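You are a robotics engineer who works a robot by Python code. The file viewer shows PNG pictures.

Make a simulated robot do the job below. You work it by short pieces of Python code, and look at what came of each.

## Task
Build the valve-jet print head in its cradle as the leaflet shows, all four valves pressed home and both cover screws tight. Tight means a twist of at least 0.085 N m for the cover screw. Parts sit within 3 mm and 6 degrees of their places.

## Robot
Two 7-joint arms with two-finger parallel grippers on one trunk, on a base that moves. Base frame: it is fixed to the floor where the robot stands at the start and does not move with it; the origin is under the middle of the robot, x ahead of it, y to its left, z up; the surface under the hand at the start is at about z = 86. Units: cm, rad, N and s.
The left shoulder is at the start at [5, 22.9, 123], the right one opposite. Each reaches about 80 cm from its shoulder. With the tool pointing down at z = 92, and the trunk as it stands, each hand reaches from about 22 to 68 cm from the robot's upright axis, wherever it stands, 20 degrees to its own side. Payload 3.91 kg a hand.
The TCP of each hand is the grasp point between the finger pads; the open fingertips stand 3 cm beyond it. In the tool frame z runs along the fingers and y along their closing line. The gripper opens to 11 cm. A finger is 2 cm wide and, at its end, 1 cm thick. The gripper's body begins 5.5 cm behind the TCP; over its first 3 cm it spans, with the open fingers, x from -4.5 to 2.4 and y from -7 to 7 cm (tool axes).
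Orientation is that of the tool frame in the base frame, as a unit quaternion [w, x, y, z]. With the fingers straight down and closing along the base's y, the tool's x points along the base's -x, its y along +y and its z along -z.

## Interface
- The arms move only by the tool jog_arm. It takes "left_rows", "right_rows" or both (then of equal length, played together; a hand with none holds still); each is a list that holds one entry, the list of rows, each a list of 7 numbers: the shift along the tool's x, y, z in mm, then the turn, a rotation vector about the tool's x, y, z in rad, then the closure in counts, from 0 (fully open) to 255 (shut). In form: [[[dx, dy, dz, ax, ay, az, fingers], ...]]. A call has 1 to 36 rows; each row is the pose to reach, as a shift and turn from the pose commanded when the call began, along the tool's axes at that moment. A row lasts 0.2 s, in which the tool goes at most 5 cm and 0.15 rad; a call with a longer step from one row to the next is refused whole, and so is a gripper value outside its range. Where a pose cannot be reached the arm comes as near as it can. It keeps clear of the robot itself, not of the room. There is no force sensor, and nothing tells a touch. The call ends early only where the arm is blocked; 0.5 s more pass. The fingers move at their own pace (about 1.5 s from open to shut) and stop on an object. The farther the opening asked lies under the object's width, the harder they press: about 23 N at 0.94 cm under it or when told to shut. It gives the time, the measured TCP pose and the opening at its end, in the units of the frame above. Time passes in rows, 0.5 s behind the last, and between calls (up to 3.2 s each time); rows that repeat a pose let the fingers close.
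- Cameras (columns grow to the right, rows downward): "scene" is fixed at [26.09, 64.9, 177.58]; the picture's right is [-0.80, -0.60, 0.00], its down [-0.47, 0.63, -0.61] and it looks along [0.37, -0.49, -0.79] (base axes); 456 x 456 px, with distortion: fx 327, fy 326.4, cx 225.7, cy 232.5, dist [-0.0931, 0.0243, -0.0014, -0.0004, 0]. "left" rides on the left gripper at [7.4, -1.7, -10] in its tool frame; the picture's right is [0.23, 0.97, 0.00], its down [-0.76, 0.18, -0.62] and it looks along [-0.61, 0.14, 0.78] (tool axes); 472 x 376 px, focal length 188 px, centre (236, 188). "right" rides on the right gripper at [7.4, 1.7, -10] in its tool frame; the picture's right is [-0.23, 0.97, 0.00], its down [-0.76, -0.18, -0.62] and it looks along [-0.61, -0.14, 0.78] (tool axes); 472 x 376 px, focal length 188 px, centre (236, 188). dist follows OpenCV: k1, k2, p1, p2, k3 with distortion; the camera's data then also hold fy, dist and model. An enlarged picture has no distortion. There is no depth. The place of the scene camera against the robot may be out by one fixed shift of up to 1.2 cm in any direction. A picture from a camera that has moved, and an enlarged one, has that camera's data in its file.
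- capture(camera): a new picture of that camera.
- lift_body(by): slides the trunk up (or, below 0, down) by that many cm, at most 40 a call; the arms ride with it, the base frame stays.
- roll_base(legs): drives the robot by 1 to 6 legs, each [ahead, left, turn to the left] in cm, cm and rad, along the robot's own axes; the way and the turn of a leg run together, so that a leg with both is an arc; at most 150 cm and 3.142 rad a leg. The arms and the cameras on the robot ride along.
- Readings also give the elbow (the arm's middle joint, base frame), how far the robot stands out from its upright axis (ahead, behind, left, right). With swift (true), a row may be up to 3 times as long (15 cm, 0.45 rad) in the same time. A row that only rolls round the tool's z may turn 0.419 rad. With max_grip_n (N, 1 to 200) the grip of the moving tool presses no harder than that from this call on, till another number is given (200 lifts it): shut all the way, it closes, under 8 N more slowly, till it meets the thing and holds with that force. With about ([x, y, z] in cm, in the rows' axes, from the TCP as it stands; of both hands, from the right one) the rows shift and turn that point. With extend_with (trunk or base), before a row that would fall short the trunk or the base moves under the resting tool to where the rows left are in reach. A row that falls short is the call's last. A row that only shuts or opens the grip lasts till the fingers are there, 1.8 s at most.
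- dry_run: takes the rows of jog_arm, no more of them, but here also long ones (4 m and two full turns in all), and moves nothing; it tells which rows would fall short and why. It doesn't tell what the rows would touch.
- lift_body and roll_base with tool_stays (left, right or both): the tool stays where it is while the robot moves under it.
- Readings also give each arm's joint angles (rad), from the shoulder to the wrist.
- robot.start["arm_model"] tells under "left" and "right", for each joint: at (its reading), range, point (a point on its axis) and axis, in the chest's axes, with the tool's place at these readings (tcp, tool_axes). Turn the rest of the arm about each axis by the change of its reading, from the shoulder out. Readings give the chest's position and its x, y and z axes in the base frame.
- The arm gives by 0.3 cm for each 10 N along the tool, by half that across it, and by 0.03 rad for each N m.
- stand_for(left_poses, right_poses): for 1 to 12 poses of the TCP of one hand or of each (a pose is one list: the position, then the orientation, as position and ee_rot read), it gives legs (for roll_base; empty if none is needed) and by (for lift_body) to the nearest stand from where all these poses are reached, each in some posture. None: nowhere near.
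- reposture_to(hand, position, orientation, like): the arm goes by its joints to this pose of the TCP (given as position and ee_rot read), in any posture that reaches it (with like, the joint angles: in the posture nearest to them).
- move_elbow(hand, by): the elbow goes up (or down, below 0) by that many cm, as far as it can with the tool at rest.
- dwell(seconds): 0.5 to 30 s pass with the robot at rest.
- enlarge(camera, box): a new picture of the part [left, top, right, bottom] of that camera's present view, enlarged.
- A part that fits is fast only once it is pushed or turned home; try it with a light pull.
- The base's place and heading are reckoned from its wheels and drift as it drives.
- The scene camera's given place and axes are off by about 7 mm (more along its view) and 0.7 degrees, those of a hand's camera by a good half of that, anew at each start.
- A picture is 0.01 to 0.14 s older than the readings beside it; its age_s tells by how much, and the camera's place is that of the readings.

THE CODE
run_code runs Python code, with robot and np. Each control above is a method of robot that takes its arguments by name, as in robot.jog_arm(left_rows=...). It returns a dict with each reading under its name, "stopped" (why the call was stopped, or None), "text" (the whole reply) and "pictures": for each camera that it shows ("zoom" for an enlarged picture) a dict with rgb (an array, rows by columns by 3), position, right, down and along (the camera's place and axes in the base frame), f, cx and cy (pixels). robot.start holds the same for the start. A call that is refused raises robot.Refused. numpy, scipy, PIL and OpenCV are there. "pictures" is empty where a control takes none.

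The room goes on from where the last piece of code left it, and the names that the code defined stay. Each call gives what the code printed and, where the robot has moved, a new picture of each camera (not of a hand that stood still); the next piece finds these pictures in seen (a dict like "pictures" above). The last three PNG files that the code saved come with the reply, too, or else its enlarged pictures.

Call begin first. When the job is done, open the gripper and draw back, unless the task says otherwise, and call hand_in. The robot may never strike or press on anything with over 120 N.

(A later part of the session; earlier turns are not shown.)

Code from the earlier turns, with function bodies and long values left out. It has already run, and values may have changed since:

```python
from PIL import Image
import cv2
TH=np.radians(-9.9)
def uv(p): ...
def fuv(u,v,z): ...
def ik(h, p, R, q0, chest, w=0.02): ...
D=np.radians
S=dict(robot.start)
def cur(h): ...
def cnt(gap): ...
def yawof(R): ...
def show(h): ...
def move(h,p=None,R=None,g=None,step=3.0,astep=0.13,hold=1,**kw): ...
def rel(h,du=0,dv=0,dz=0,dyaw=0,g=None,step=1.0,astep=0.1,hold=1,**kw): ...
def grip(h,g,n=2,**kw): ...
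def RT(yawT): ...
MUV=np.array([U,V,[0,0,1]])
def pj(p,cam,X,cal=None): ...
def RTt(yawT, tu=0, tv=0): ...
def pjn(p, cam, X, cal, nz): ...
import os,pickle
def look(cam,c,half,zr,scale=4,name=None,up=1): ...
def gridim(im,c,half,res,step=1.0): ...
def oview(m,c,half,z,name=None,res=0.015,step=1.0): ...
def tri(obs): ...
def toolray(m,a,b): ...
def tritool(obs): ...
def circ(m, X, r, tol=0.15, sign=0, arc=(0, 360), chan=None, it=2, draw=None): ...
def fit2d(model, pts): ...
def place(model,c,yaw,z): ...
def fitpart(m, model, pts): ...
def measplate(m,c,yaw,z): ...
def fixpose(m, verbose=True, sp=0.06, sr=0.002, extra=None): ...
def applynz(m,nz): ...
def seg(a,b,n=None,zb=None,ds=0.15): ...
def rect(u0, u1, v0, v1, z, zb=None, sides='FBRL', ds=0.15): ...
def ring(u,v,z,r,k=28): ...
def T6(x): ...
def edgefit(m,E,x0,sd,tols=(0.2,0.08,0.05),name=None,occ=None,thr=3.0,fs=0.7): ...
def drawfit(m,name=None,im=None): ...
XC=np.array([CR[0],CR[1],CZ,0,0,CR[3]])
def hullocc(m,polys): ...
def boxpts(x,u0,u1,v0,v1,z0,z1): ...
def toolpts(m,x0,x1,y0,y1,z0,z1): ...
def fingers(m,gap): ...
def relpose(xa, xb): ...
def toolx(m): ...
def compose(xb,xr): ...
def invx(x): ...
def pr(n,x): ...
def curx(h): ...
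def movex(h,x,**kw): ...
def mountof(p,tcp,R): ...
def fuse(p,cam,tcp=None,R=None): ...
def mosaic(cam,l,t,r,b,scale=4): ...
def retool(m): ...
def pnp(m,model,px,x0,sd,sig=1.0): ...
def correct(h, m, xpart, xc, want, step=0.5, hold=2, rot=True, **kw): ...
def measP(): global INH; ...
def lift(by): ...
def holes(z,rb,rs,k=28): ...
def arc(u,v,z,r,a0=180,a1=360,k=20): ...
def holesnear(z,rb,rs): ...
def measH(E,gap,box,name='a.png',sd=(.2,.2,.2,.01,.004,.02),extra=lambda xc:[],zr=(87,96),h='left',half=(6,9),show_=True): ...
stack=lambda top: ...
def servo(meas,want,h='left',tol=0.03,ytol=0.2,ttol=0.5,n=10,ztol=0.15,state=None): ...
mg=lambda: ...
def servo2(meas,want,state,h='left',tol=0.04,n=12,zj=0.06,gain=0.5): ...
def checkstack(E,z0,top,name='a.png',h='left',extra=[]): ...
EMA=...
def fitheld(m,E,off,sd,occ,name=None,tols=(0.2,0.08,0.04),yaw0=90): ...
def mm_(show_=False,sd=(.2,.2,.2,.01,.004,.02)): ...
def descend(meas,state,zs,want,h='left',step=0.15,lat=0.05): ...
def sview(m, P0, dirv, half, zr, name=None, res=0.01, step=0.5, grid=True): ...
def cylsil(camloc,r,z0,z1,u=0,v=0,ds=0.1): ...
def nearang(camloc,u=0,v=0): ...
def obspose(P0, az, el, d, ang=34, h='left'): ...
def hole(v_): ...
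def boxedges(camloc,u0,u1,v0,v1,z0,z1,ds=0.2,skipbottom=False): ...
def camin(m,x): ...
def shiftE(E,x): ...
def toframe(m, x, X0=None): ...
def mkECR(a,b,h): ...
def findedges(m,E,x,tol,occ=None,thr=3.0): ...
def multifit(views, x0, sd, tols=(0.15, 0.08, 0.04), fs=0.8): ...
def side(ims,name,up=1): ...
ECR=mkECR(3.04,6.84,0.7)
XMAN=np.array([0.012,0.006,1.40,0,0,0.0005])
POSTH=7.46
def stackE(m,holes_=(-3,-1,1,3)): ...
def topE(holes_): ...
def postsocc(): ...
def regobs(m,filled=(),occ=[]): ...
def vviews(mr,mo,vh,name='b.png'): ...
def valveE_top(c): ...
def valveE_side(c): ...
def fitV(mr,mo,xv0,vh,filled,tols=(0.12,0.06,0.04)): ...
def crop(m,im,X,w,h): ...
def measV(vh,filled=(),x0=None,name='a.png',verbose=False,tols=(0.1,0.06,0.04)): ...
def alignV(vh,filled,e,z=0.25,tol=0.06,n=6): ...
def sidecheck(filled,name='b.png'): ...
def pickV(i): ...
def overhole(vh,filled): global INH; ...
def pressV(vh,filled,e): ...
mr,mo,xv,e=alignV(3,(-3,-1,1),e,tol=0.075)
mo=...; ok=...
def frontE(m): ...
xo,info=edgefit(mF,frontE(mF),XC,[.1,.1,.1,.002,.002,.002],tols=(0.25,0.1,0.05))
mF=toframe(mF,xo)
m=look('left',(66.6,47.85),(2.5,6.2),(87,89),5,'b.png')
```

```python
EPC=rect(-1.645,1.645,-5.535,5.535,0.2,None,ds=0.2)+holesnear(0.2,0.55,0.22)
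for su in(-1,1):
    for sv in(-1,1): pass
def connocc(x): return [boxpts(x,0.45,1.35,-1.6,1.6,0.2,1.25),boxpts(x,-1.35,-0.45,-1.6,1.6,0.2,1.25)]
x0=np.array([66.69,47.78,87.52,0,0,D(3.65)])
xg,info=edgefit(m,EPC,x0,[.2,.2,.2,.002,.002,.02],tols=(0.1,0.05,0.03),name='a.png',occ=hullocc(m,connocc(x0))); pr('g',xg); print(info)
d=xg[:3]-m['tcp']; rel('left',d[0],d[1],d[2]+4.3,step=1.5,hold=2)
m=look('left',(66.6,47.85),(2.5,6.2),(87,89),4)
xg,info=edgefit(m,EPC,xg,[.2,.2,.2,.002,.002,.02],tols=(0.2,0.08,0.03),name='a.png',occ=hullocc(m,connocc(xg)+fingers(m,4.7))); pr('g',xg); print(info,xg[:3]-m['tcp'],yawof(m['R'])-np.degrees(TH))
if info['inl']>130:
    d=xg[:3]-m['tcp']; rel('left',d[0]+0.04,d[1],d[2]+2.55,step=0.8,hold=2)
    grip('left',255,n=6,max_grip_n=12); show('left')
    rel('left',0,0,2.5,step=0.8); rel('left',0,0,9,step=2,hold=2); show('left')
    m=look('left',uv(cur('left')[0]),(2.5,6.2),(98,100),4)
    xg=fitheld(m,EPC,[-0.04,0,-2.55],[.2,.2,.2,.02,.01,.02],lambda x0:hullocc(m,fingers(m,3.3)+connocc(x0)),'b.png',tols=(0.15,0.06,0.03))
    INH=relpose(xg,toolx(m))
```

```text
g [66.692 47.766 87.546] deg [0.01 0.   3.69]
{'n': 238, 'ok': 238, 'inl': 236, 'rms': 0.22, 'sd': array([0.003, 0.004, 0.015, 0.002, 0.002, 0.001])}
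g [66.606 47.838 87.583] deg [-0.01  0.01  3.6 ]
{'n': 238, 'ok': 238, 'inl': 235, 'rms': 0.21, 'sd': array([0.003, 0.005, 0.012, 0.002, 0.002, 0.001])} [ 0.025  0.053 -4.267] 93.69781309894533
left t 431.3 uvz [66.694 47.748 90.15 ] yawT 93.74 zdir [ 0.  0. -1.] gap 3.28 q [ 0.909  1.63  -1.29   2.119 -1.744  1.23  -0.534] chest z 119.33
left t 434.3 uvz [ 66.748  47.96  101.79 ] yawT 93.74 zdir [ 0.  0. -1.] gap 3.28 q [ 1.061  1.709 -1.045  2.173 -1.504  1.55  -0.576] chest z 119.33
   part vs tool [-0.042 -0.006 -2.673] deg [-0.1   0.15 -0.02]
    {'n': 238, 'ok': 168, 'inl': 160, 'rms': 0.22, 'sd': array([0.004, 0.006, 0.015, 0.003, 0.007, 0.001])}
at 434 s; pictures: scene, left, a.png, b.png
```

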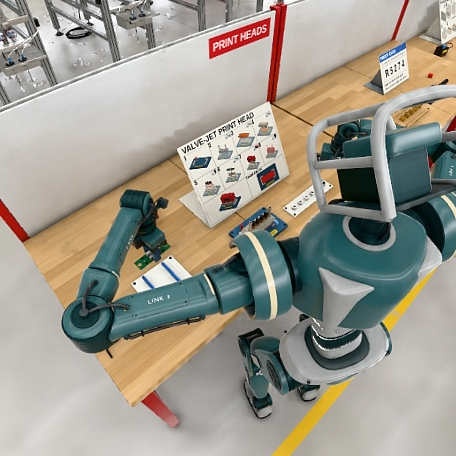

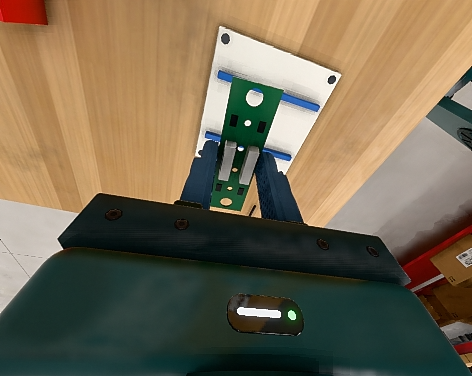

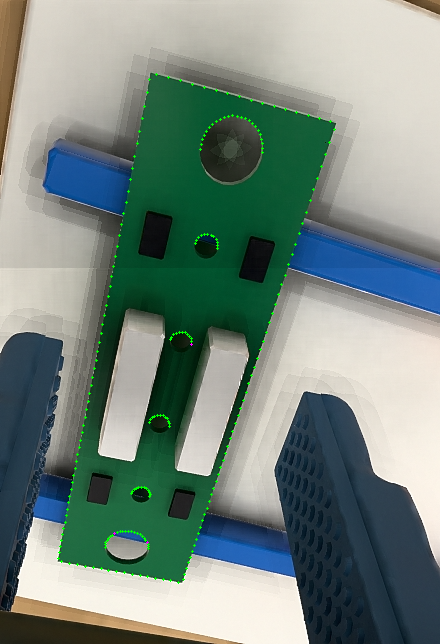

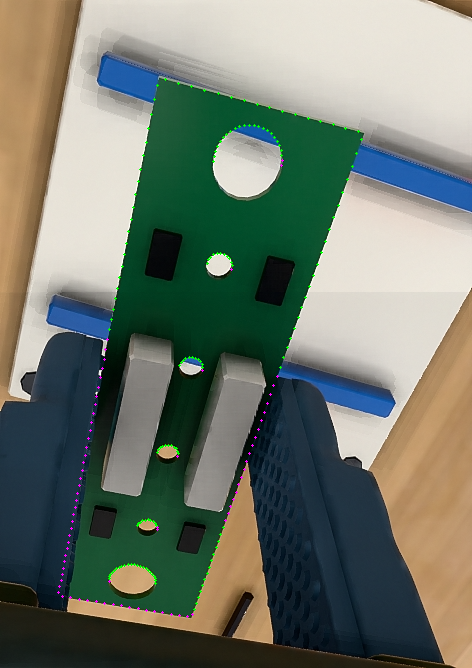

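```python
BP=(-1.645,1.645,-5.535,5.535,0,0.2)
def stack2(xc): return [boxpts(xc,-2.25,2.25,-6.05,6.1,0,3.2),boxpts(xc,-.5,.5,-5.2,-4.2,1.2,7.5),boxpts(xc,-.5,.5,4.2,5.2,1.2,7.5),boxpts(xc,-4.0,-2.2,-5.6,-4.3,1.7,2.9),boxpts(xc,-.75,.75,-3.8,3.8,3.2,6)]
def measposts(m,occ):
    xc,i2=edgefit(m,ECR,XC,[.1,.1,.1,.0015,.0015,.005],occ=hullocc(m,occ+stack2(XC))); print(i2['ok'],i2['inl'],i2['rms']); pr('cr-XC',xc-XC)
    R,t=T6(xc); o={}
    for sv in(-1,1):
        for rr in(0.315,0.5):
            f=circ(m,R@np.array([0,4.7*sv,POSTH])+t,rr,0.08)
            if f: print('post',sv,R.T@(f[0]-t),f[1:])
    return xc
move('left',fuv(58,30,102),RT(90)); move('left',fuv(54.0,13,99.5),RT(90),hold=2)
m=look('left',(58.3,11.3),(6,9),(87,95),5,'a.png'); xp=compose(toolx(m),INH)
xc=measposts(m,fingers(m,3.3)+[boxpts(xp,*BP)])
move('left',fuv(62,13,99.5),RT(90),hold=2)
m=look('left',(58.3,11.3),(6,9),(87,95),5,'b.png'); xp=compose(toolx(m),INH)
xc=measposts(m,fingers(m,3.3)+[boxpts(xp,*BP)])
```

```text
103 103 0.13
cr-XC [-0.059  0.043  0.038] deg [-0.01 -0.    0.02]
post -1 [ 0.009 -4.686  7.46 ] (np.float64(0.3187369119570279), np.float64(0.7916666666666666))
post -1 [ 0.01  -4.685  7.46 ] (np.float64(0.4996178665416485), np.float64(1.0))
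post 1 [-0.022  4.723  7.46 ] (np.float64(0.3147000326808501), np.float64(0.7638888888888888))
post 1 [-0.02   4.724  7.46 ] (np.float64(0.4958456901323785), np.float64(0.6944444444444444))
135 122 0.36
cr-XC [-0.042 -0.064 -0.145] deg [ 0.02 -0.    0.05]
post -1 [ 0.031 -4.67   7.46 ] (np.float64(0.32152500570116616), np.float64(1.0))
post -1 [ 0.03 -4.67  7.46] (np.float64(0.5054285272546458), np.float64(0.9444444444444444))
post 1 [0.083 4.677 7.46 ] (np.float64(0.30383056082206705), np.float64(0.4583333333333333))
post 1 [0.063 4.689 7.46 ] (np.float64(0.48922553404086017), np.float64(0.375))
at 440 s; pictures: scene, left, a.png, b.png
```

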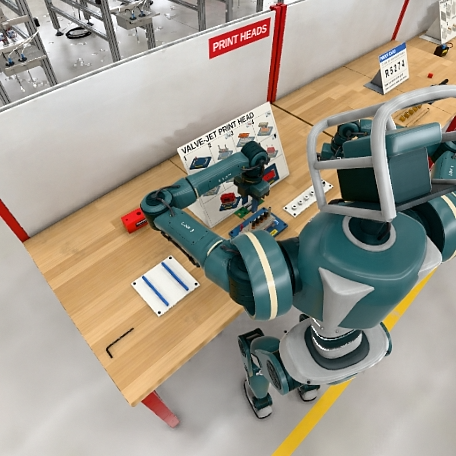

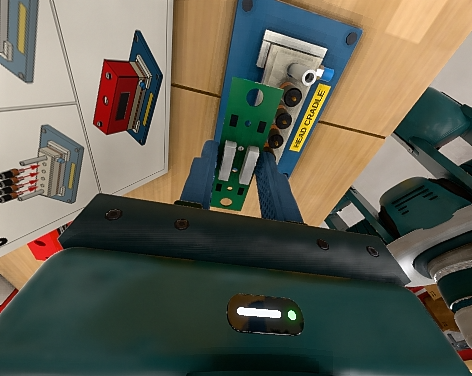

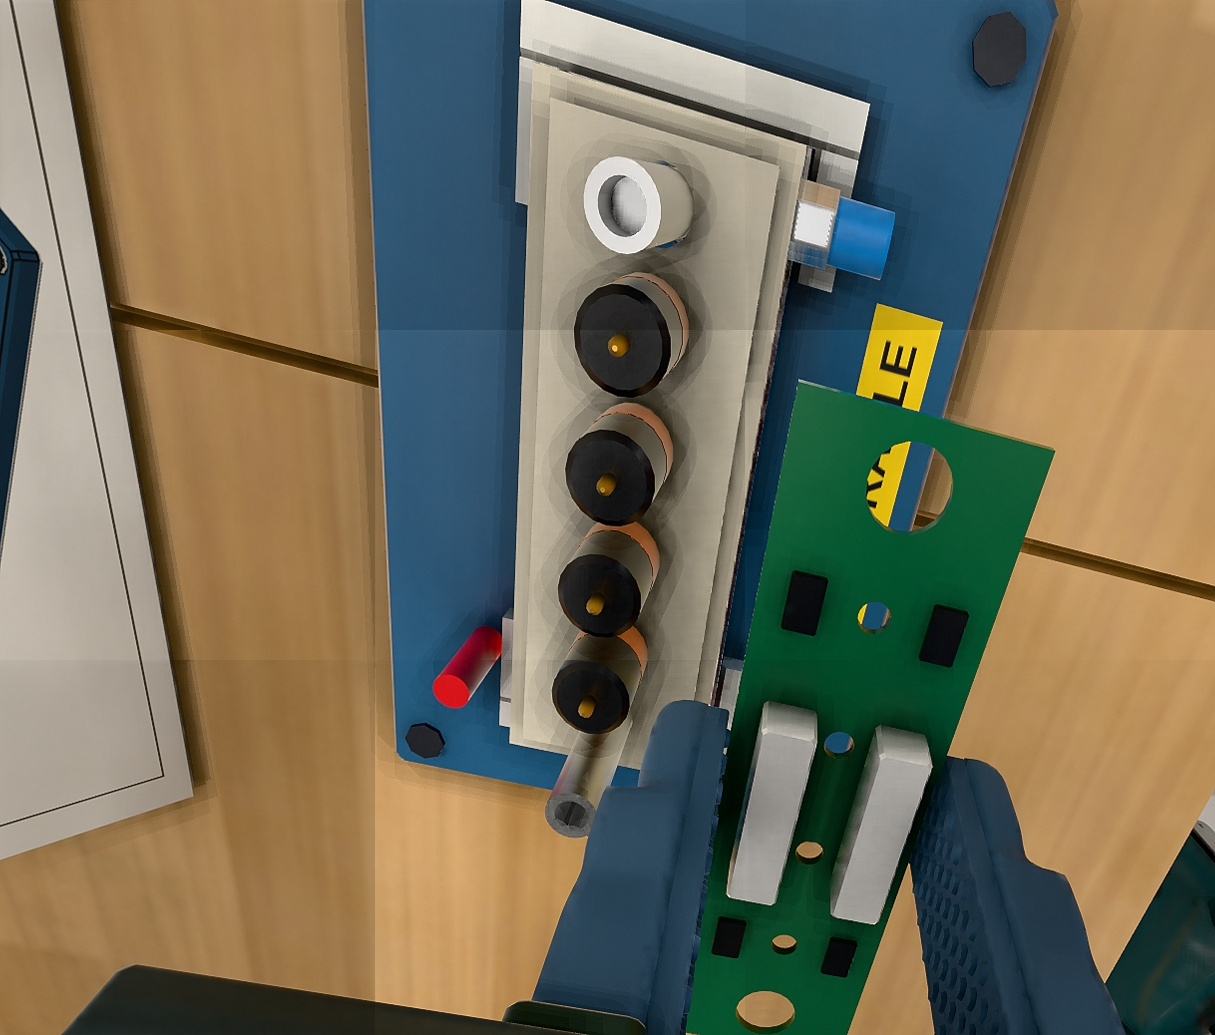

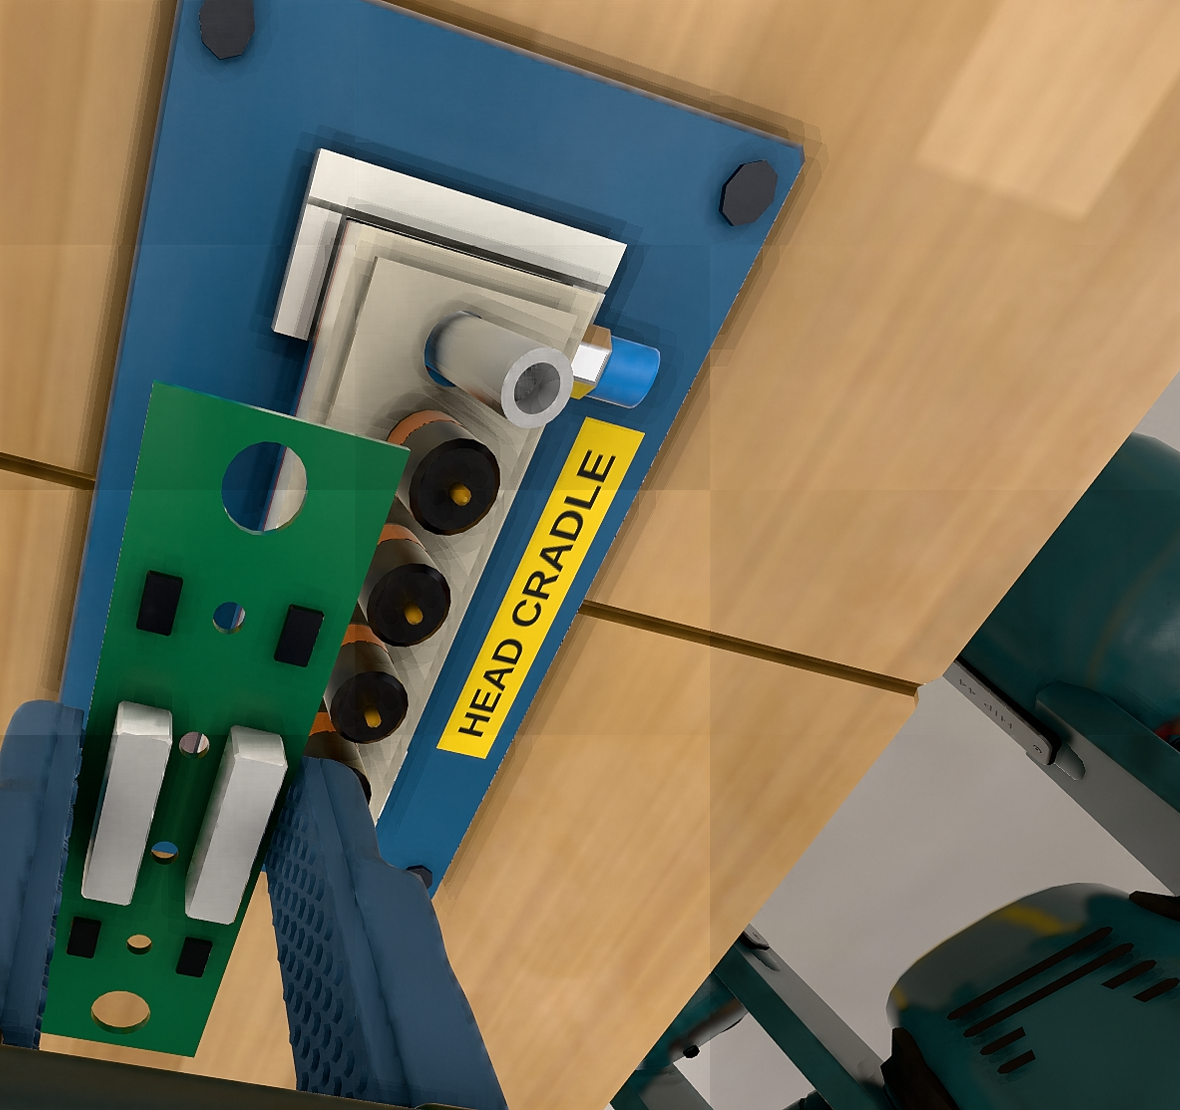

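```python
POST={-1:(0.012,-4.685),1:(-0.02,4.722)}
def mp_(show_=False,sd=(.2,.2,.2,.015,.004,.02)):
    m=look('left',(58.3,11.3),(6,9),(87,91),4); x0=compose(toolx(m),INH)
    xp,i1=edgefit(m,EPC,x0,sd,tols=(0.05,0.03),occ=hullocc(m,fingers(m,3.3)+connocc(x0))); im=drawfit(m)
    xc,i2=edgefit(m,ECR,XC,[.1,.1,.1,.0015,.0015,.005],occ=hullocc(m,fingers(m,3.3)+[boxpts(xp,*BP)]+stack2(XC))); im=drawfit(m,None,im)
    R,t=T6(xc)
    for sv in(-1,1):
        for p_ in pj(m,'left',np.array(ring(POST[sv][0],POST[sv][1],POSTH,0.5,40))[:,:3]@R.T+t): cv2.circle(im,(int(p_[0]),int(p_[1])),0,(0,255,255),-1)
    Image.fromarray(im).save('a.png')
    print([(i['ok'],i['inl'],i['rms']) for i in(i1,i2)],end=''); pr(' part in cradle',relpose(xp,xc)); return m,xp,xc
move('left',fuv(58.35,11.33,99.3),RT(90.2)); move('left',fuv(58.35,11.33,98.0),RT(90.2),step=0.8,hold=2)
st=mp_()
m,xp,xc,ok=servo(mp_,[-0.004,0.02,7.66,0,0,D(0.19)],state=st,tol=0.04,ytol=0.26,n=6)
```

```text
[(168, 153, 0.28), (122, 122, 0.2)] part in cradle [0.112 0.023 8.179] deg [-0.23  0.11  0.03]
[(168, 150, 0.26), (120, 120, 0.22)] part in cradle [-0.058  0.051  7.768] deg [-0.18  0.13  0.04]
[(168, 157, 0.29), (120, 120, 0.22)] part in cradle [ 0.016 -0.011  7.661] deg [-0.23  0.15  0.03]
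converged [ 0.02  -0.031  0.001] [-0.23   0.149 -0.157]
at 443 s; pictures: scene, left, a.png
```

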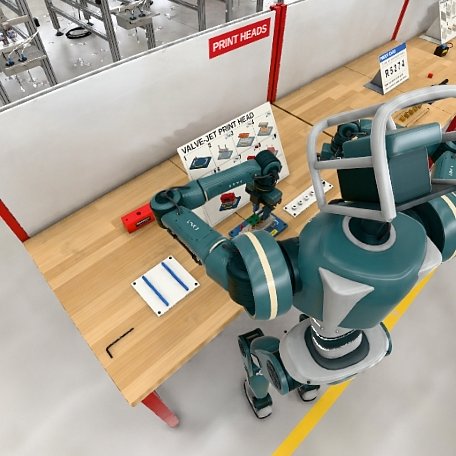

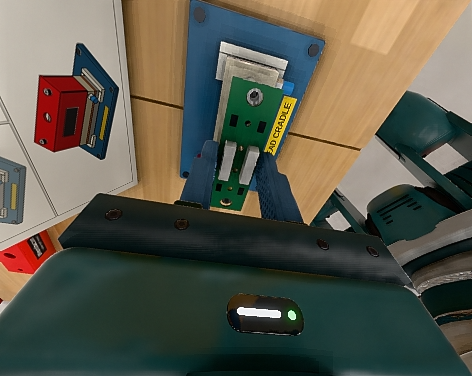

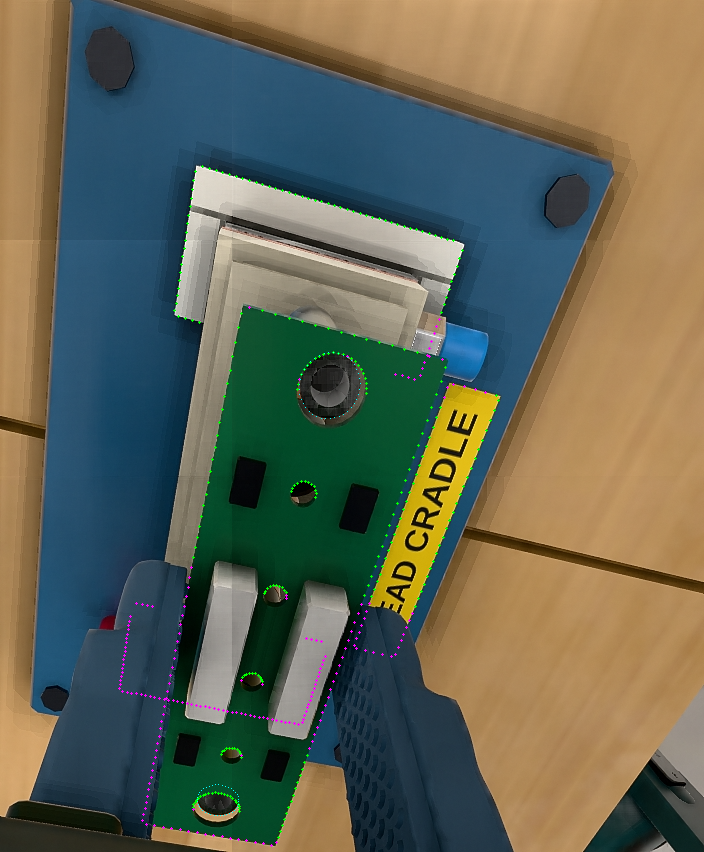

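```python
m,xp,xc,ok=descend(mp_,(m,xp,xc),[7.45,7.25,7.05,6.8],[-0.004,0.02],lat=0.06)
```

```text
[(168, 154, 0.26), (120, 120, 0.21)] part in cradle [ 0.004 -0.024  7.423] deg [-0.27  0.12  0.05]
[(168, 145, 0.3), (119, 119, 0.22)] part in cradle [ 0.032 -0.022  7.273] deg [-0.12  0.29 -0.03]
[(168, 154, 0.2), (119, 119, 0.21)] part in cradle [0.064 0.009 7.023] deg [-0.38  0.21  0.07]
[(168, 159, 0.22), (118, 118, 0.21)] part in cradle [ 0.051 -0.013  6.927] deg [-0.2   0.16  0.03]
left t 446.8 uvz [58.357 11.352 96.83 ] yawT 90.08 zdir [ 0.  0. -1.] gap 3.28 q [ 1.353  0.445 -1.438  1.906 -1.745  1.669  0.318] chest z 119.05
at 447 s; pictures: scene, left, a.png
```

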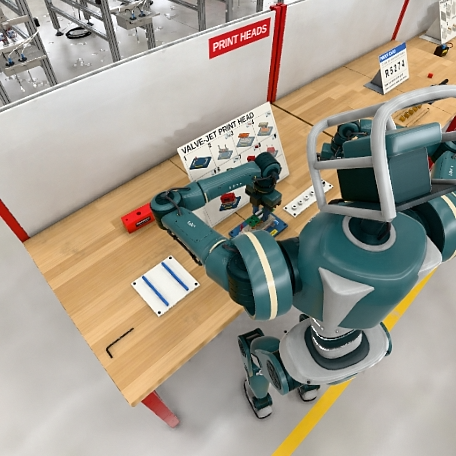

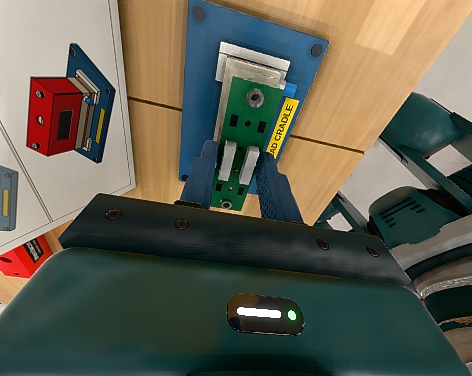

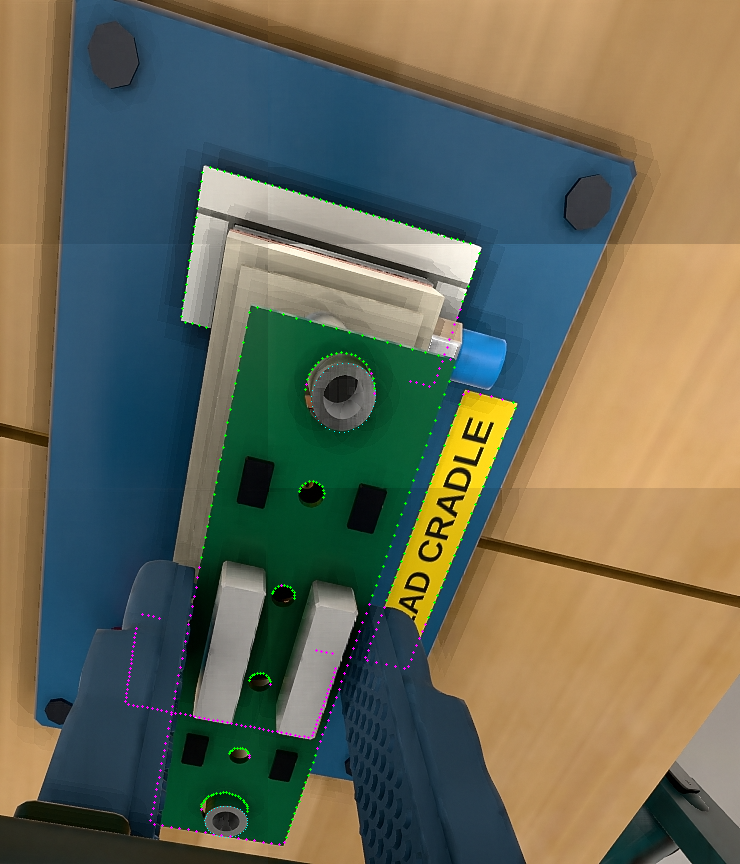

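```python
m,xp,xc,ok=descend(mp_,(m,xp,xc),[6.6,6.3,6.05,5.85],[0.025,0.04],lat=0.04)
```

```text
[(168, 161, 0.23), (118, 118, 0.22)] part in cradle [ 0.007 -0.016  6.499] deg [-0.18  0.16  0.04]
[(159, 142, 0.26), (117, 117, 0.2)] part in cradle [-0.038  0.052  6.259] deg [-0.28  0.08  0.05]
[(159, 142, 0.32), (117, 117, 0.23)] part in cradle [-0.028  0.054  6.15 ] deg [-0.33  0.19  0.03]
[(154, 145, 0.22), (117, 117, 0.21)] part in cradle [-0.016  0.049  6.004] deg [-0.24  0.13  0.  ]
left t 450.8 uvz [58.289 11.219 95.93 ] yawT 89.92 zdir [ 0.002 -0.001 -1.   ] gap 3.28 q [ 1.337  0.449 -1.45   1.906 -1.765  1.655  0.314] chest z 119.06
at 451 s; pictures: scene, left, a.png
```

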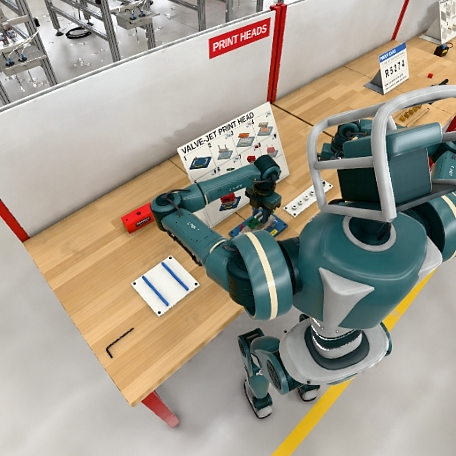

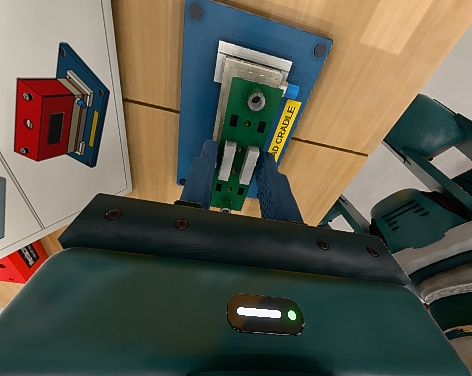

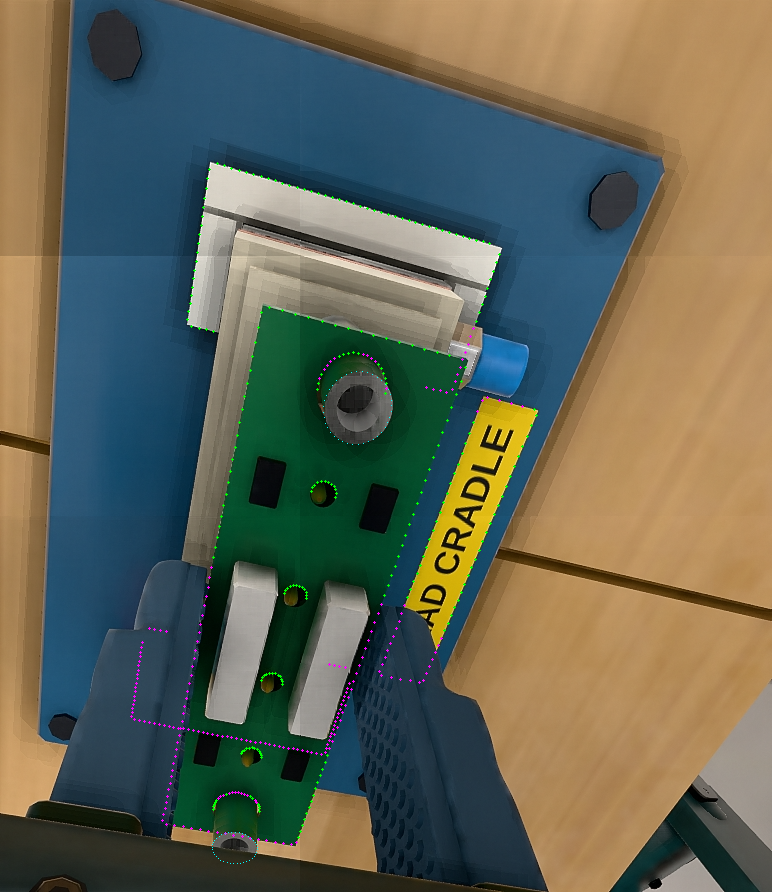

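```python
rel('left',0,0,-0.25,step=0.1,hold=3); m,xp,xc=mp_()
rel('left',0,0,0.3,step=0.2)
grip('left',cnt(5.2),n=3,max_grip_n=200)
rel('left',0,0,4,step=1.5,hold=2)
m=look('left',(58.3,11.3),(6,9),(87,94),4)
xc,i2=edgefit(m,ECR,XC,[.1,.1,.1,.0015,.0015,.005],occ=hullocc(m,fingers(m,5.2)+[boxpts(XC,-1.7,1.7,-5.6,5.6,6,6.2)]+stack2(XC))); im=drawfit(m)
x0=compose(xc,[0,0.04,6,0,0,0]); xp,i1=edgefit(m,EPC,x0,[.2,.2,.2,.015,.004,.02],tols=(0.08,0.04),occ=hullocc(m,fingers(m,5.2)+connocc(x0)+postsocc())); drawfit(m,'a.png',im); pr('pcb',relpose(xp,xc)); print(i1['inl'],i2['inl'])
move('left',fuv(58,14,105),RT(90),g=0); move('left',fuv(64,38,105),RT(90))
move('left',fuv(86,39,103),RT(85),hold=2); show('left')
mK1=look('left',(90.7,39.3),(4,7),(86,91.5),4,'b.png')
move('left',fuv(86,39,103),RT(10),hold=2); show('left')
mK2=look('left',(90.7,39.3),(4,7),(86,91.5),4,'c.png')
```

```text
[(155, 151, 0.24), (117, 117, 0.2)] part in cradle [-0.007  0.042  5.999] deg [-0.18  0.09  0.03]
pcb [0.061 0.055 6.013] deg [-0.05  0.01  0.08]
141 165
left t 462.0 uvz [ 86.015  39.121 103.11 ] yawT 85.36 zdir [ 0.003  0.003 -1.   ] gap 10.94 q [ 1.419  1.018 -1.271  1.318 -1.695  1.714 -0.927] chest z 120.1
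left t 465.4 uvz [ 86.014  38.948 102.91 ] yawT 9.67 zdir [ 0.003 -0.008 -1.   ] gap 10.94 q [ 1.422  1.023 -1.281  1.321 -1.684  1.702 -2.244] chest z 120.1
at 465 s; pictures: scene, left, a.png, b.png, c.png
```

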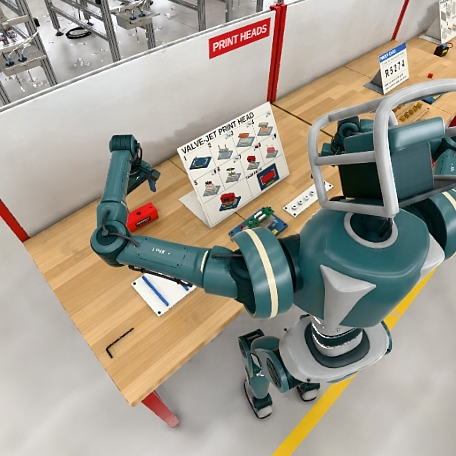

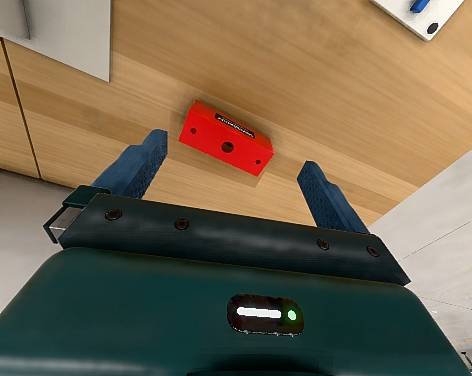

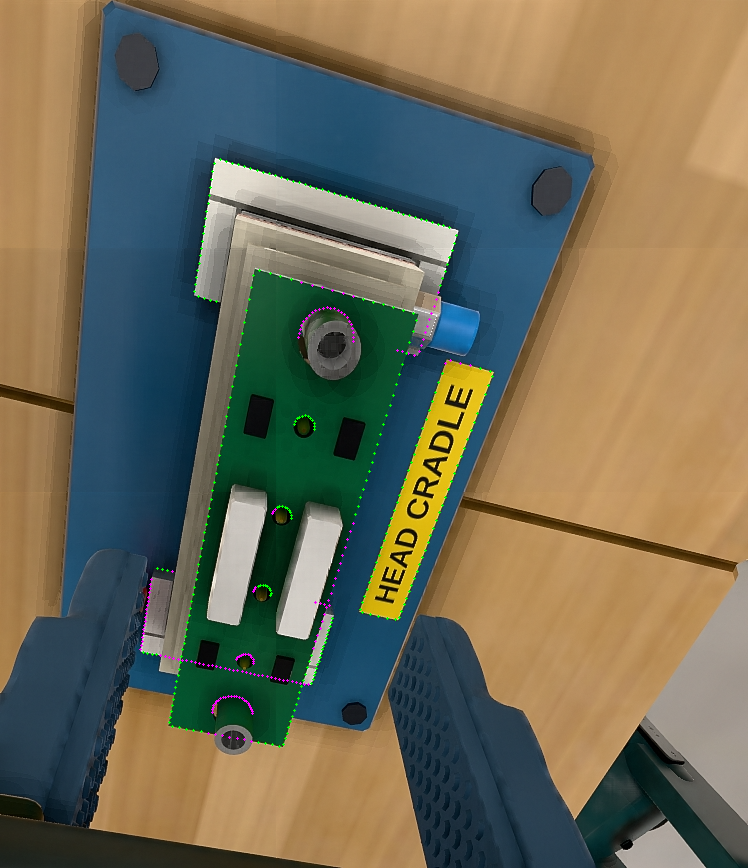

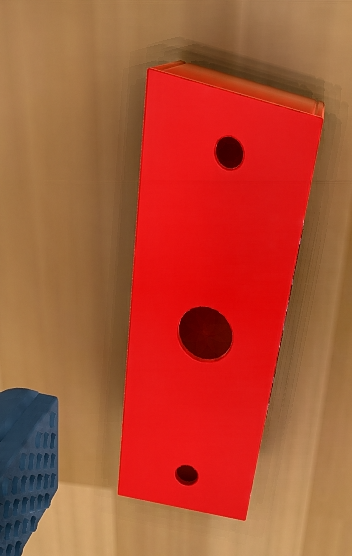

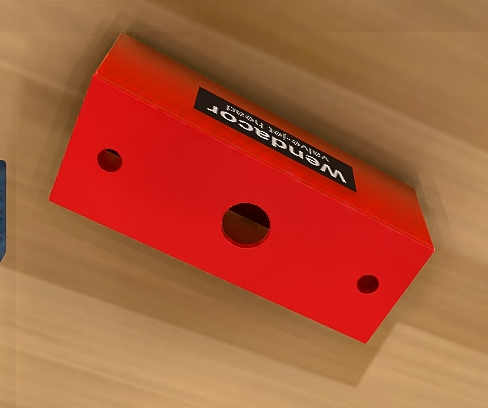

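```python
pts={'h1':((230,153),(110,160)),'c':((205,334),(246,225.5)),'h2':((187,475.5),(368,284.5)),'BR':((147,68),(49,200)),'FR':((323,117),(94,75)),'FL':((246,520),(434,250)),'BL':((118,495),(366,344)),'botFR':((324,103),(122,34))}
T={}
for k,(a,b) in pts.items(): T[k],e=tri([(mK1,*a),(mK2,*b)]); print(k,T[k],e)
zt=T['c'][2]
oview(mK1,T['c'],(3,7),zt,'a.png',res=0.012)
for mm in(mK1,mK2):
    for k,r_ in(('h1',.35),('c',.8),('h2',.35)): print(k,circ(mm,np.r_[T[k][:2],zt],r_,0.15))
```

```text
h1 [89.427 34.578 90.985] 0.031
c [89.861 39.243 90.967] 0.04
h2 [90.228 43.879 91.109] 0.053
BR [91.547 33.116 90.859] 0.042
FR [87.18  33.483 90.883] 0.018
FL [88.166 45.257 91.171] 0.046
BL [92.512 44.97  91.072] 0.061
botFR [87.187 33.514 86.236] 0.026
h1 (array([89.455, 34.6  , 90.967]), np.float64(0.3469989651083432), np.float64(1.0))
c (array([89.861, 39.262, 90.967]), np.float64(0.7645684929955444), np.float64(0.9444444444444444))
h2 (array([90.283, 44.006, 90.967]), np.float64(0.3733891403149556), np.float64(1.0))
h1 (array([89.441, 34.547, 90.967]), np.float64(0.37283466824893785), np.float64(0.9861111111111112))
c (array([89.858, 39.214, 90.967]), np.float64(0.8001811321346742), np.float64(0.8888888888888888))
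h2 (array([90.264, 43.872, 90.967]), np.float64(0.3742550539679775), np.float64(0.9861111111111112))
at 465 s; pictures: a.png
```

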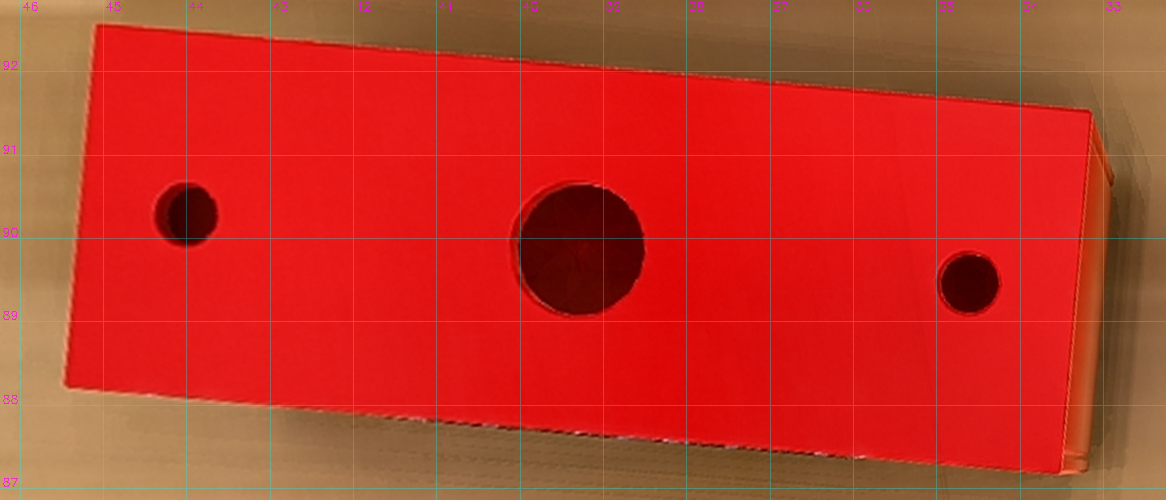

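```python
HC=4.86
ECO=rect(-2.2,2.2,-6,6,HC,None,ds=0.2)+rect(-2.2,2.2,-6,6,0,None,'R',ds=0.3)+arc(0,0,HC,0.8,180,360,20)+arc(0,-4.7,HC,0.37,180,360,10)+arc(0,4.7,HC,0.37,180,360,10)
x0=np.array([89.86,39.25,86.05,0,0,D(-5)])
xg,info=edgefit(mK1,ECO,x0,[.2,.2,.2,.002,.002,.02],tols=(0.1,0.05,0.03),name='a.png'); pr('g',xg); print(info)
move('left',fuv(88,39.25,101),RT(85),g=cnt(6.6))
move('left',fuv(89.86,39.25,95.5),RT(85),step=1.5,hold=2); show('left')
m=look('left',xg,(3,7),(86,91),4)
xg,info=edgefit(m,ECO,xg,[.2,.2,.2,.002,.002,.02],tols=(0.15,0.06,0.03),name='b.png',occ=hullocc(m,fingers(m,6.6))); pr('g',xg); print(info,xg[:3]-m['tcp'],yawof(m['R'])-np.degrees(TH))
```

```text
g [89.879 39.327 86.079] deg [ 0.12 -0.   -4.99]
{'n': 218, 'ok': 218, 'inl': 215, 'rms': 0.28, 'sd': array([0.01 , 0.009, 0.018, 0.001, 0.002, 0.001])}
left t 470.1 uvz [89.79  39.242 95.53 ] yawT 85.20 zdir [ 0.002 -0.004 -1.   ] gap 6.6 q [ 1.3    0.895 -1.267  1.049 -1.759  1.562 -1.077] chest z 120.1
g [89.876 39.247 86.014] deg [ 0.14 -0.04 -5.02]
{'n': 218, 'ok': 218, 'inl': 213, 'rms': 0.33, 'sd': array([0.009, 0.006, 0.01 , 0.001, 0.002, 0.001])} [ 0.011 -0.047 -9.536] 85.23123954404971
at 470 s; pictures: scene, left, a.png, b.png
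```

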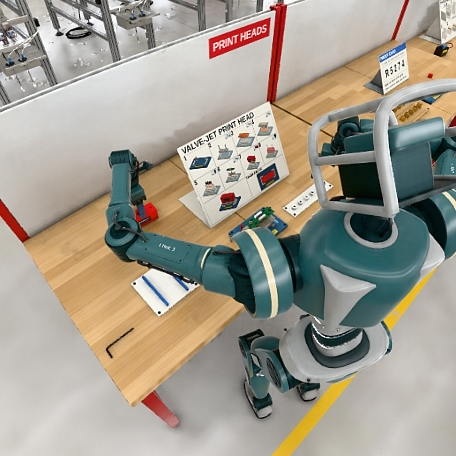

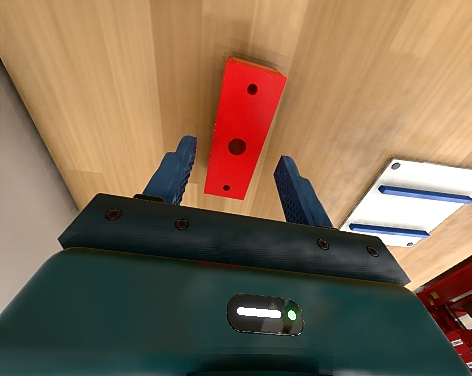

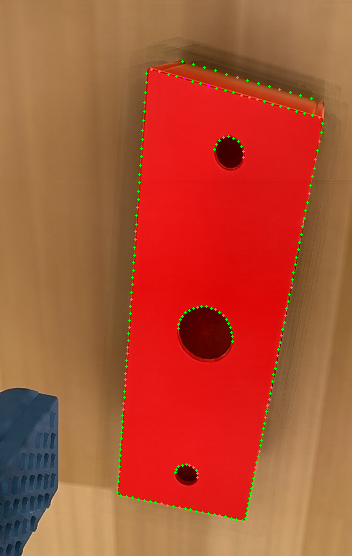

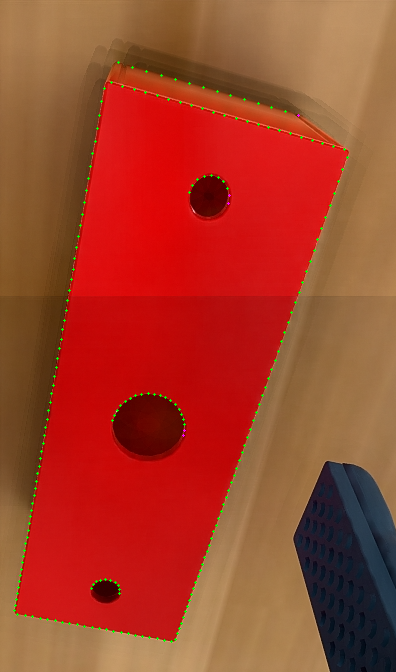

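```python
rel('left',0.04,-0.05,-3.66,step=1.2,hold=2)
grip('left',255,n=3); show('left')
rel('left',0,0,2.5,step=0.8); move('left',fuv(86,39.25,102),step=2); move('left',fuv(60,38,105),RT(90),hold=2); show('left')
m=look('left',uv(cur('left')[0]),(3,7),(99,104),4)
xg=fitheld(m,ECO,[-0.04,0,-5.87],[.2,.2,.2,.015,.004,.02],lambda x0:hullocc(m,fingers(m,4.4)),'a.png',tols=(0.12,0.06,0.03))
INH=relpose(xg,toolx(m))
ch=(np.array(S['chest position']),-0.62); qn=np.array(S['right_joint angles']); print(qn)
for az in(-105,-120,-135,-150,-165,180,165):
    for d in(28,):
        t_,R_=obspose([58.3,11.3,92],az,16,d)
        for j7 in(-2.5,0,2.5):
            qq,e=ik('right',MUV.T@t_,R_,np.r_[qn[:6],j7],ch)
            if e<0.1: print(az,d,t_,qq,round(e,2))
```

```text
left t 472.6 uvz [89.908 39.263 91.8  ] yawT 85.27 zdir [ 0.003 -0.003 -1.   ] gap 4.39 q [ 1.237  0.871 -1.278  1.007 -1.768  1.485 -1.093] chest z 120.1
left t 478.7 uvz [ 59.819  38.163 104.92 ] yawT 89.51 zdir [ 0.006  0.    -1.   ] gap 4.39 q [ 1.34   1.45  -1.157  2.429 -1.454  1.712 -0.15 ] chest z 119.97
   part vs tool [-0.039 -0.035 -5.733] deg [ 0.17 -0.08 -0.26]
    {'n': 218, 'ok': 127, 'inl': 125, 'rms': 0.25, 'sd': array([0.017, 0.005, 0.013, 0.001, 0.004, 0.001])}
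[ 1.593  0.918 -1.536  1.953 -1.538  1.614 -1.504]
-135 28 [47.805  0.805 96.795] [ 1.358  1.061 -1.7    2.374 -1.975  0.738 -2.982] 0.0
-135 28 [47.805  0.805 96.795] [ 0.385  0.775 -0.605  2.374 -2.05   1.331  2.982] 0.0
-135 28 [47.805  0.805 96.795] [ 0.385  0.775 -0.605  2.374 -2.05   1.331  2.982] 0.0
-150 28 [50.879 -1.553 96.795] [ 1.286  1.012 -1.545  2.129 -1.496  0.829  2.637] 0.0
-150 28 [50.879 -1.553 96.795] [ 1.233  1.01  -1.484  2.129 -1.513  0.858  2.639] 0.0
-165 28 [54.459 -3.036 96.795] [ 1.454  0.869 -1.698  1.848 -1.119  0.927  2.133] 0.0
-165 28 [54.459 -3.036 96.795] [ 1.212  0.865 -1.39   1.848 -1.274  1.077  2.203] 0.0
180 28 [58.3   -3.542 96.795] [ 1.438  0.678 -1.648  1.537 -0.982  1.175  1.796] 0.0
180 28 [58.3   -3.542 96.795] [ 1.218  0.664 -1.326  1.537 -1.189  1.333  1.884] 0.0
165 28 [62.141 -3.036 96.795] [ 1.407  0.443 -1.573  1.185 -0.978  1.452  1.522] 0.0
165 28 [62.141 -3.036 96.795] [ 1.261  0.426 -1.308  1.185 -1.183  1.573  1.587] 0.0
at 479 s; pictures: scene, left, a.png
```

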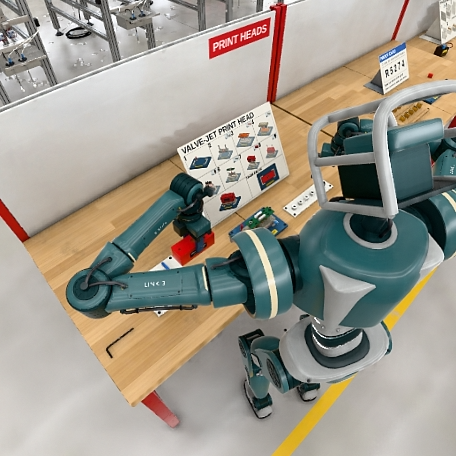

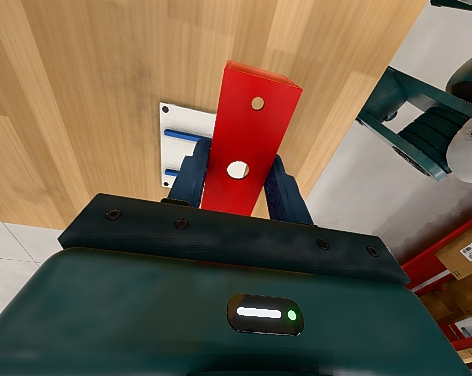

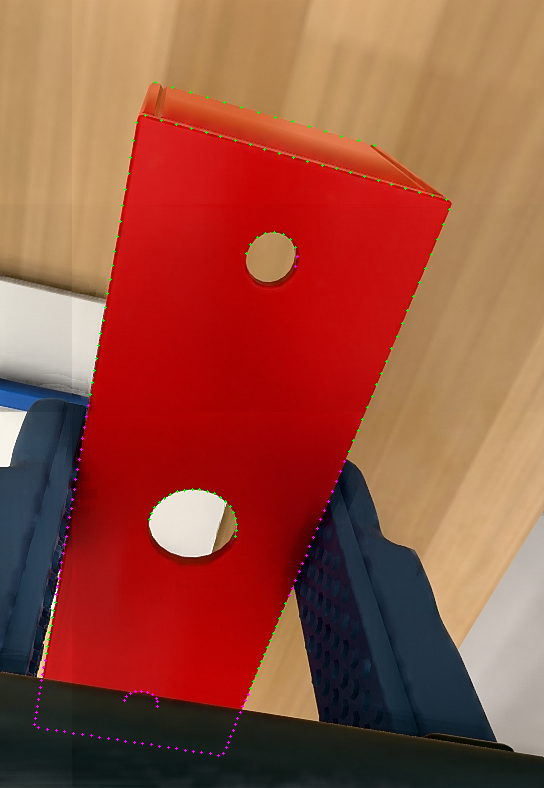

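```python
BC=(-2.2,2.2,-6,6,0,HC)
EB=list(ECR)
def mc_(show_=False,sd=(.2,.2,.2,.015,.003,.02),man=False):
    m=look('left',(58.3,11.3),(6,9),(87,91),4); x0=compose(toolx(m),INH)
    xp,i1=edgefit(m,ECO,x0,sd,tols=(0.05,0.03),occ=hullocc(m,fingers(m,4.4))); im=drawfit(m)
    xc,i2=edgefit(m,ECR,XC,[.1,.1,.1,.0015,.0015,.005],occ=hullocc(m,fingers(m,4.4)+[boxpts(xp,*BC)]+stack2(XC))); im=drawfit(m,None,im)
    if man:
        xm,i3=edgefit(m,EMA,compose(xc,[0.03,0.04,1.4,0,0,0]),[.1,.1,.02,.001,.001,.005],tols=(0.08,0.04),occ=hullocc(m,fingers(m,4.4)+[boxpts(xp,*BC),boxpts(xc,-1.7,1.7,-5.55,5.6,6,6.2),boxpts(xc,-.75,.75,-5.3,5,3.2,6)])); im=drawfit(m,None,im); pr('manifold',relpose(xm,xc)); print(i3['ok'],i3['inl'])
    Image.fromarray(im).save('a.png')
    print([(i['ok'],i['inl'],i['rms']) for i in(i1,i2)],np.round((xc-XC)[:3],2),end=''); pr(' part in cradle',relpose(xp,xc)); return m,xp,xc
move('left',fuv(58.36,17,104),RT(90.2),hold=2); st=mc_(man=True); os.replace('a.png','b.png')
move('left',fuv(58.36,11.38,104),RT(90.2)); move('left',fuv(58.36,11.38,101.2),RT(90.2),step=1,hold=2); st=mc_(man=True)
```

```text
manifold [0.096 0.04  1.4  ] deg [0.   0.   0.12]
36 36
[(85, 79, 0.31), (68, 64, 0.19)] [ 0.01 -0.03  0.03] part in cradle [ 0.342  5.64  10.981] deg [ 0.27 -0.02  0.44]
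manifold [0.082 0.036 1.4  ] deg [0.   0.   0.07]
25 24
[(109, 101, 0.33), (73, 73, 0.2)] [ 0.05 -0.06 -0.08] part in cradle [-0.114  0.051  8.17 ] deg [ 0.38  0.05 -0.11]
at 483 s; pictures: scene, left, b.png, a.png
```

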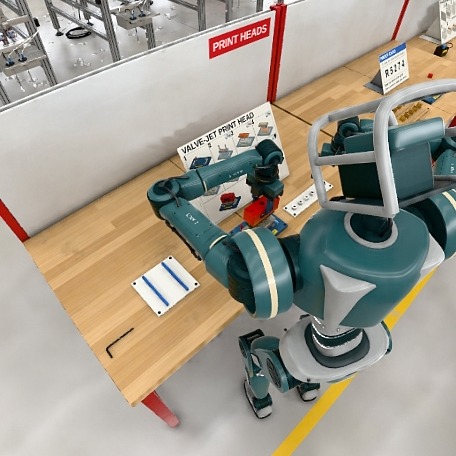

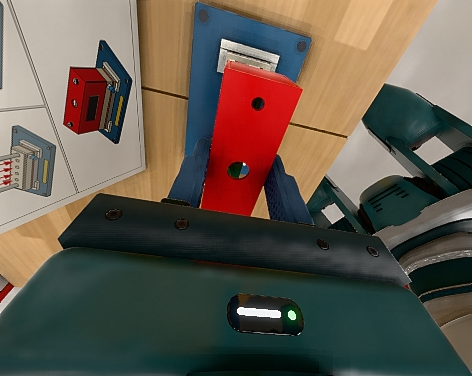

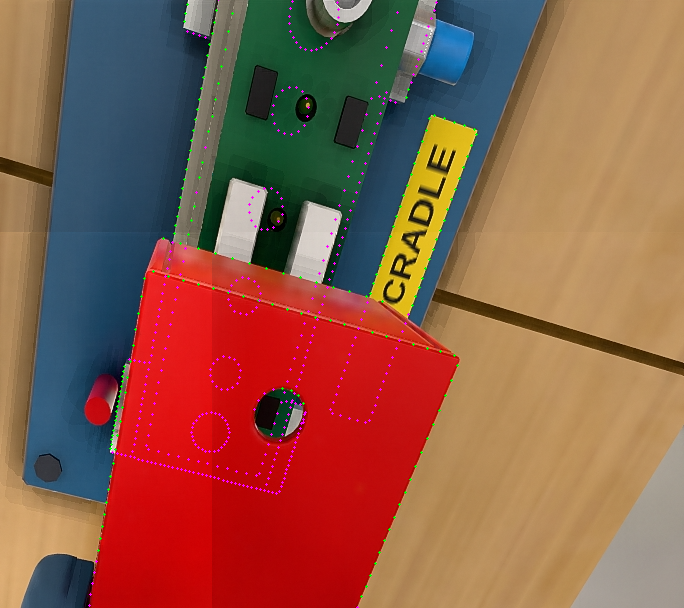

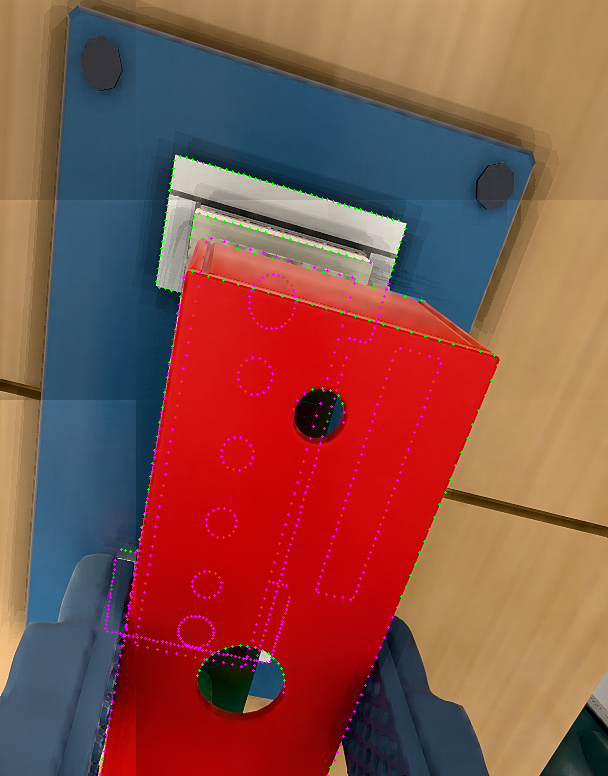

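```python
W=[0.06,0.035]
m,xp,xc,ok=servo(mc_,[W[0],W[1],7.7,0,0,D(0.08)],state=st,tol=0.07,ytol=0.26,n=5)
m,xp,xc,ok=descend(mc_,(m,xp,xc),[7.2,6.4,5.9,5.0,3.5],W,lat=0.06)
```

```text
[(113, 105, 0.35), (68, 68, 0.17)] [-0.05 -0.09  0.01] part in cradle [0.112 0.036 7.7  ] deg [ 0.42  0.08 -0.09]
converged [ 0.052  0.001 -0.   ] [ 0.42   0.076 -0.174]
[(115, 107, 0.37), (68, 68, 0.19)] [-0.03 -0.1   0.06] part in cradle [0.178 0.084 7.24 ] deg [ 0.4   0.05 -0.11]
[(120, 113, 0.33), (68, 68, 0.22)] [-0.09 -0.06  0.04] part in cradle [0.108 0.018 6.327] deg [ 0.4   0.09 -0.11]
[(123, 117, 0.34), (68, 68, 0.2)] [-0.02 -0.09  0.02] part in cradle [0.123 0.015 5.943] deg [ 0.36  0.08 -0.14]
[(125, 117, 0.33), (69, 69, 0.2)] [-0.06 -0.05  0.01] part in cradle [0.088 0.066 5.026] deg [ 0.31  0.08 -0.11]
[(127, 120, 0.35), (92, 92, 0.21)] [-0.06 -0.03  0.01] part in cradle [0.102 0.069 3.442] deg [ 0.34  0.06 -0.11]
left t 494.2 uvz [58.41  11.341 96.51 ] yawT 90.08 zdir [-0.005  0.004 -1.   ] gap 4.39 q [ 1.368  0.449 -1.496  1.899 -1.744  1.62   0.316] chest z 119.98
at 494 s; pictures: scene, left, a.png
```

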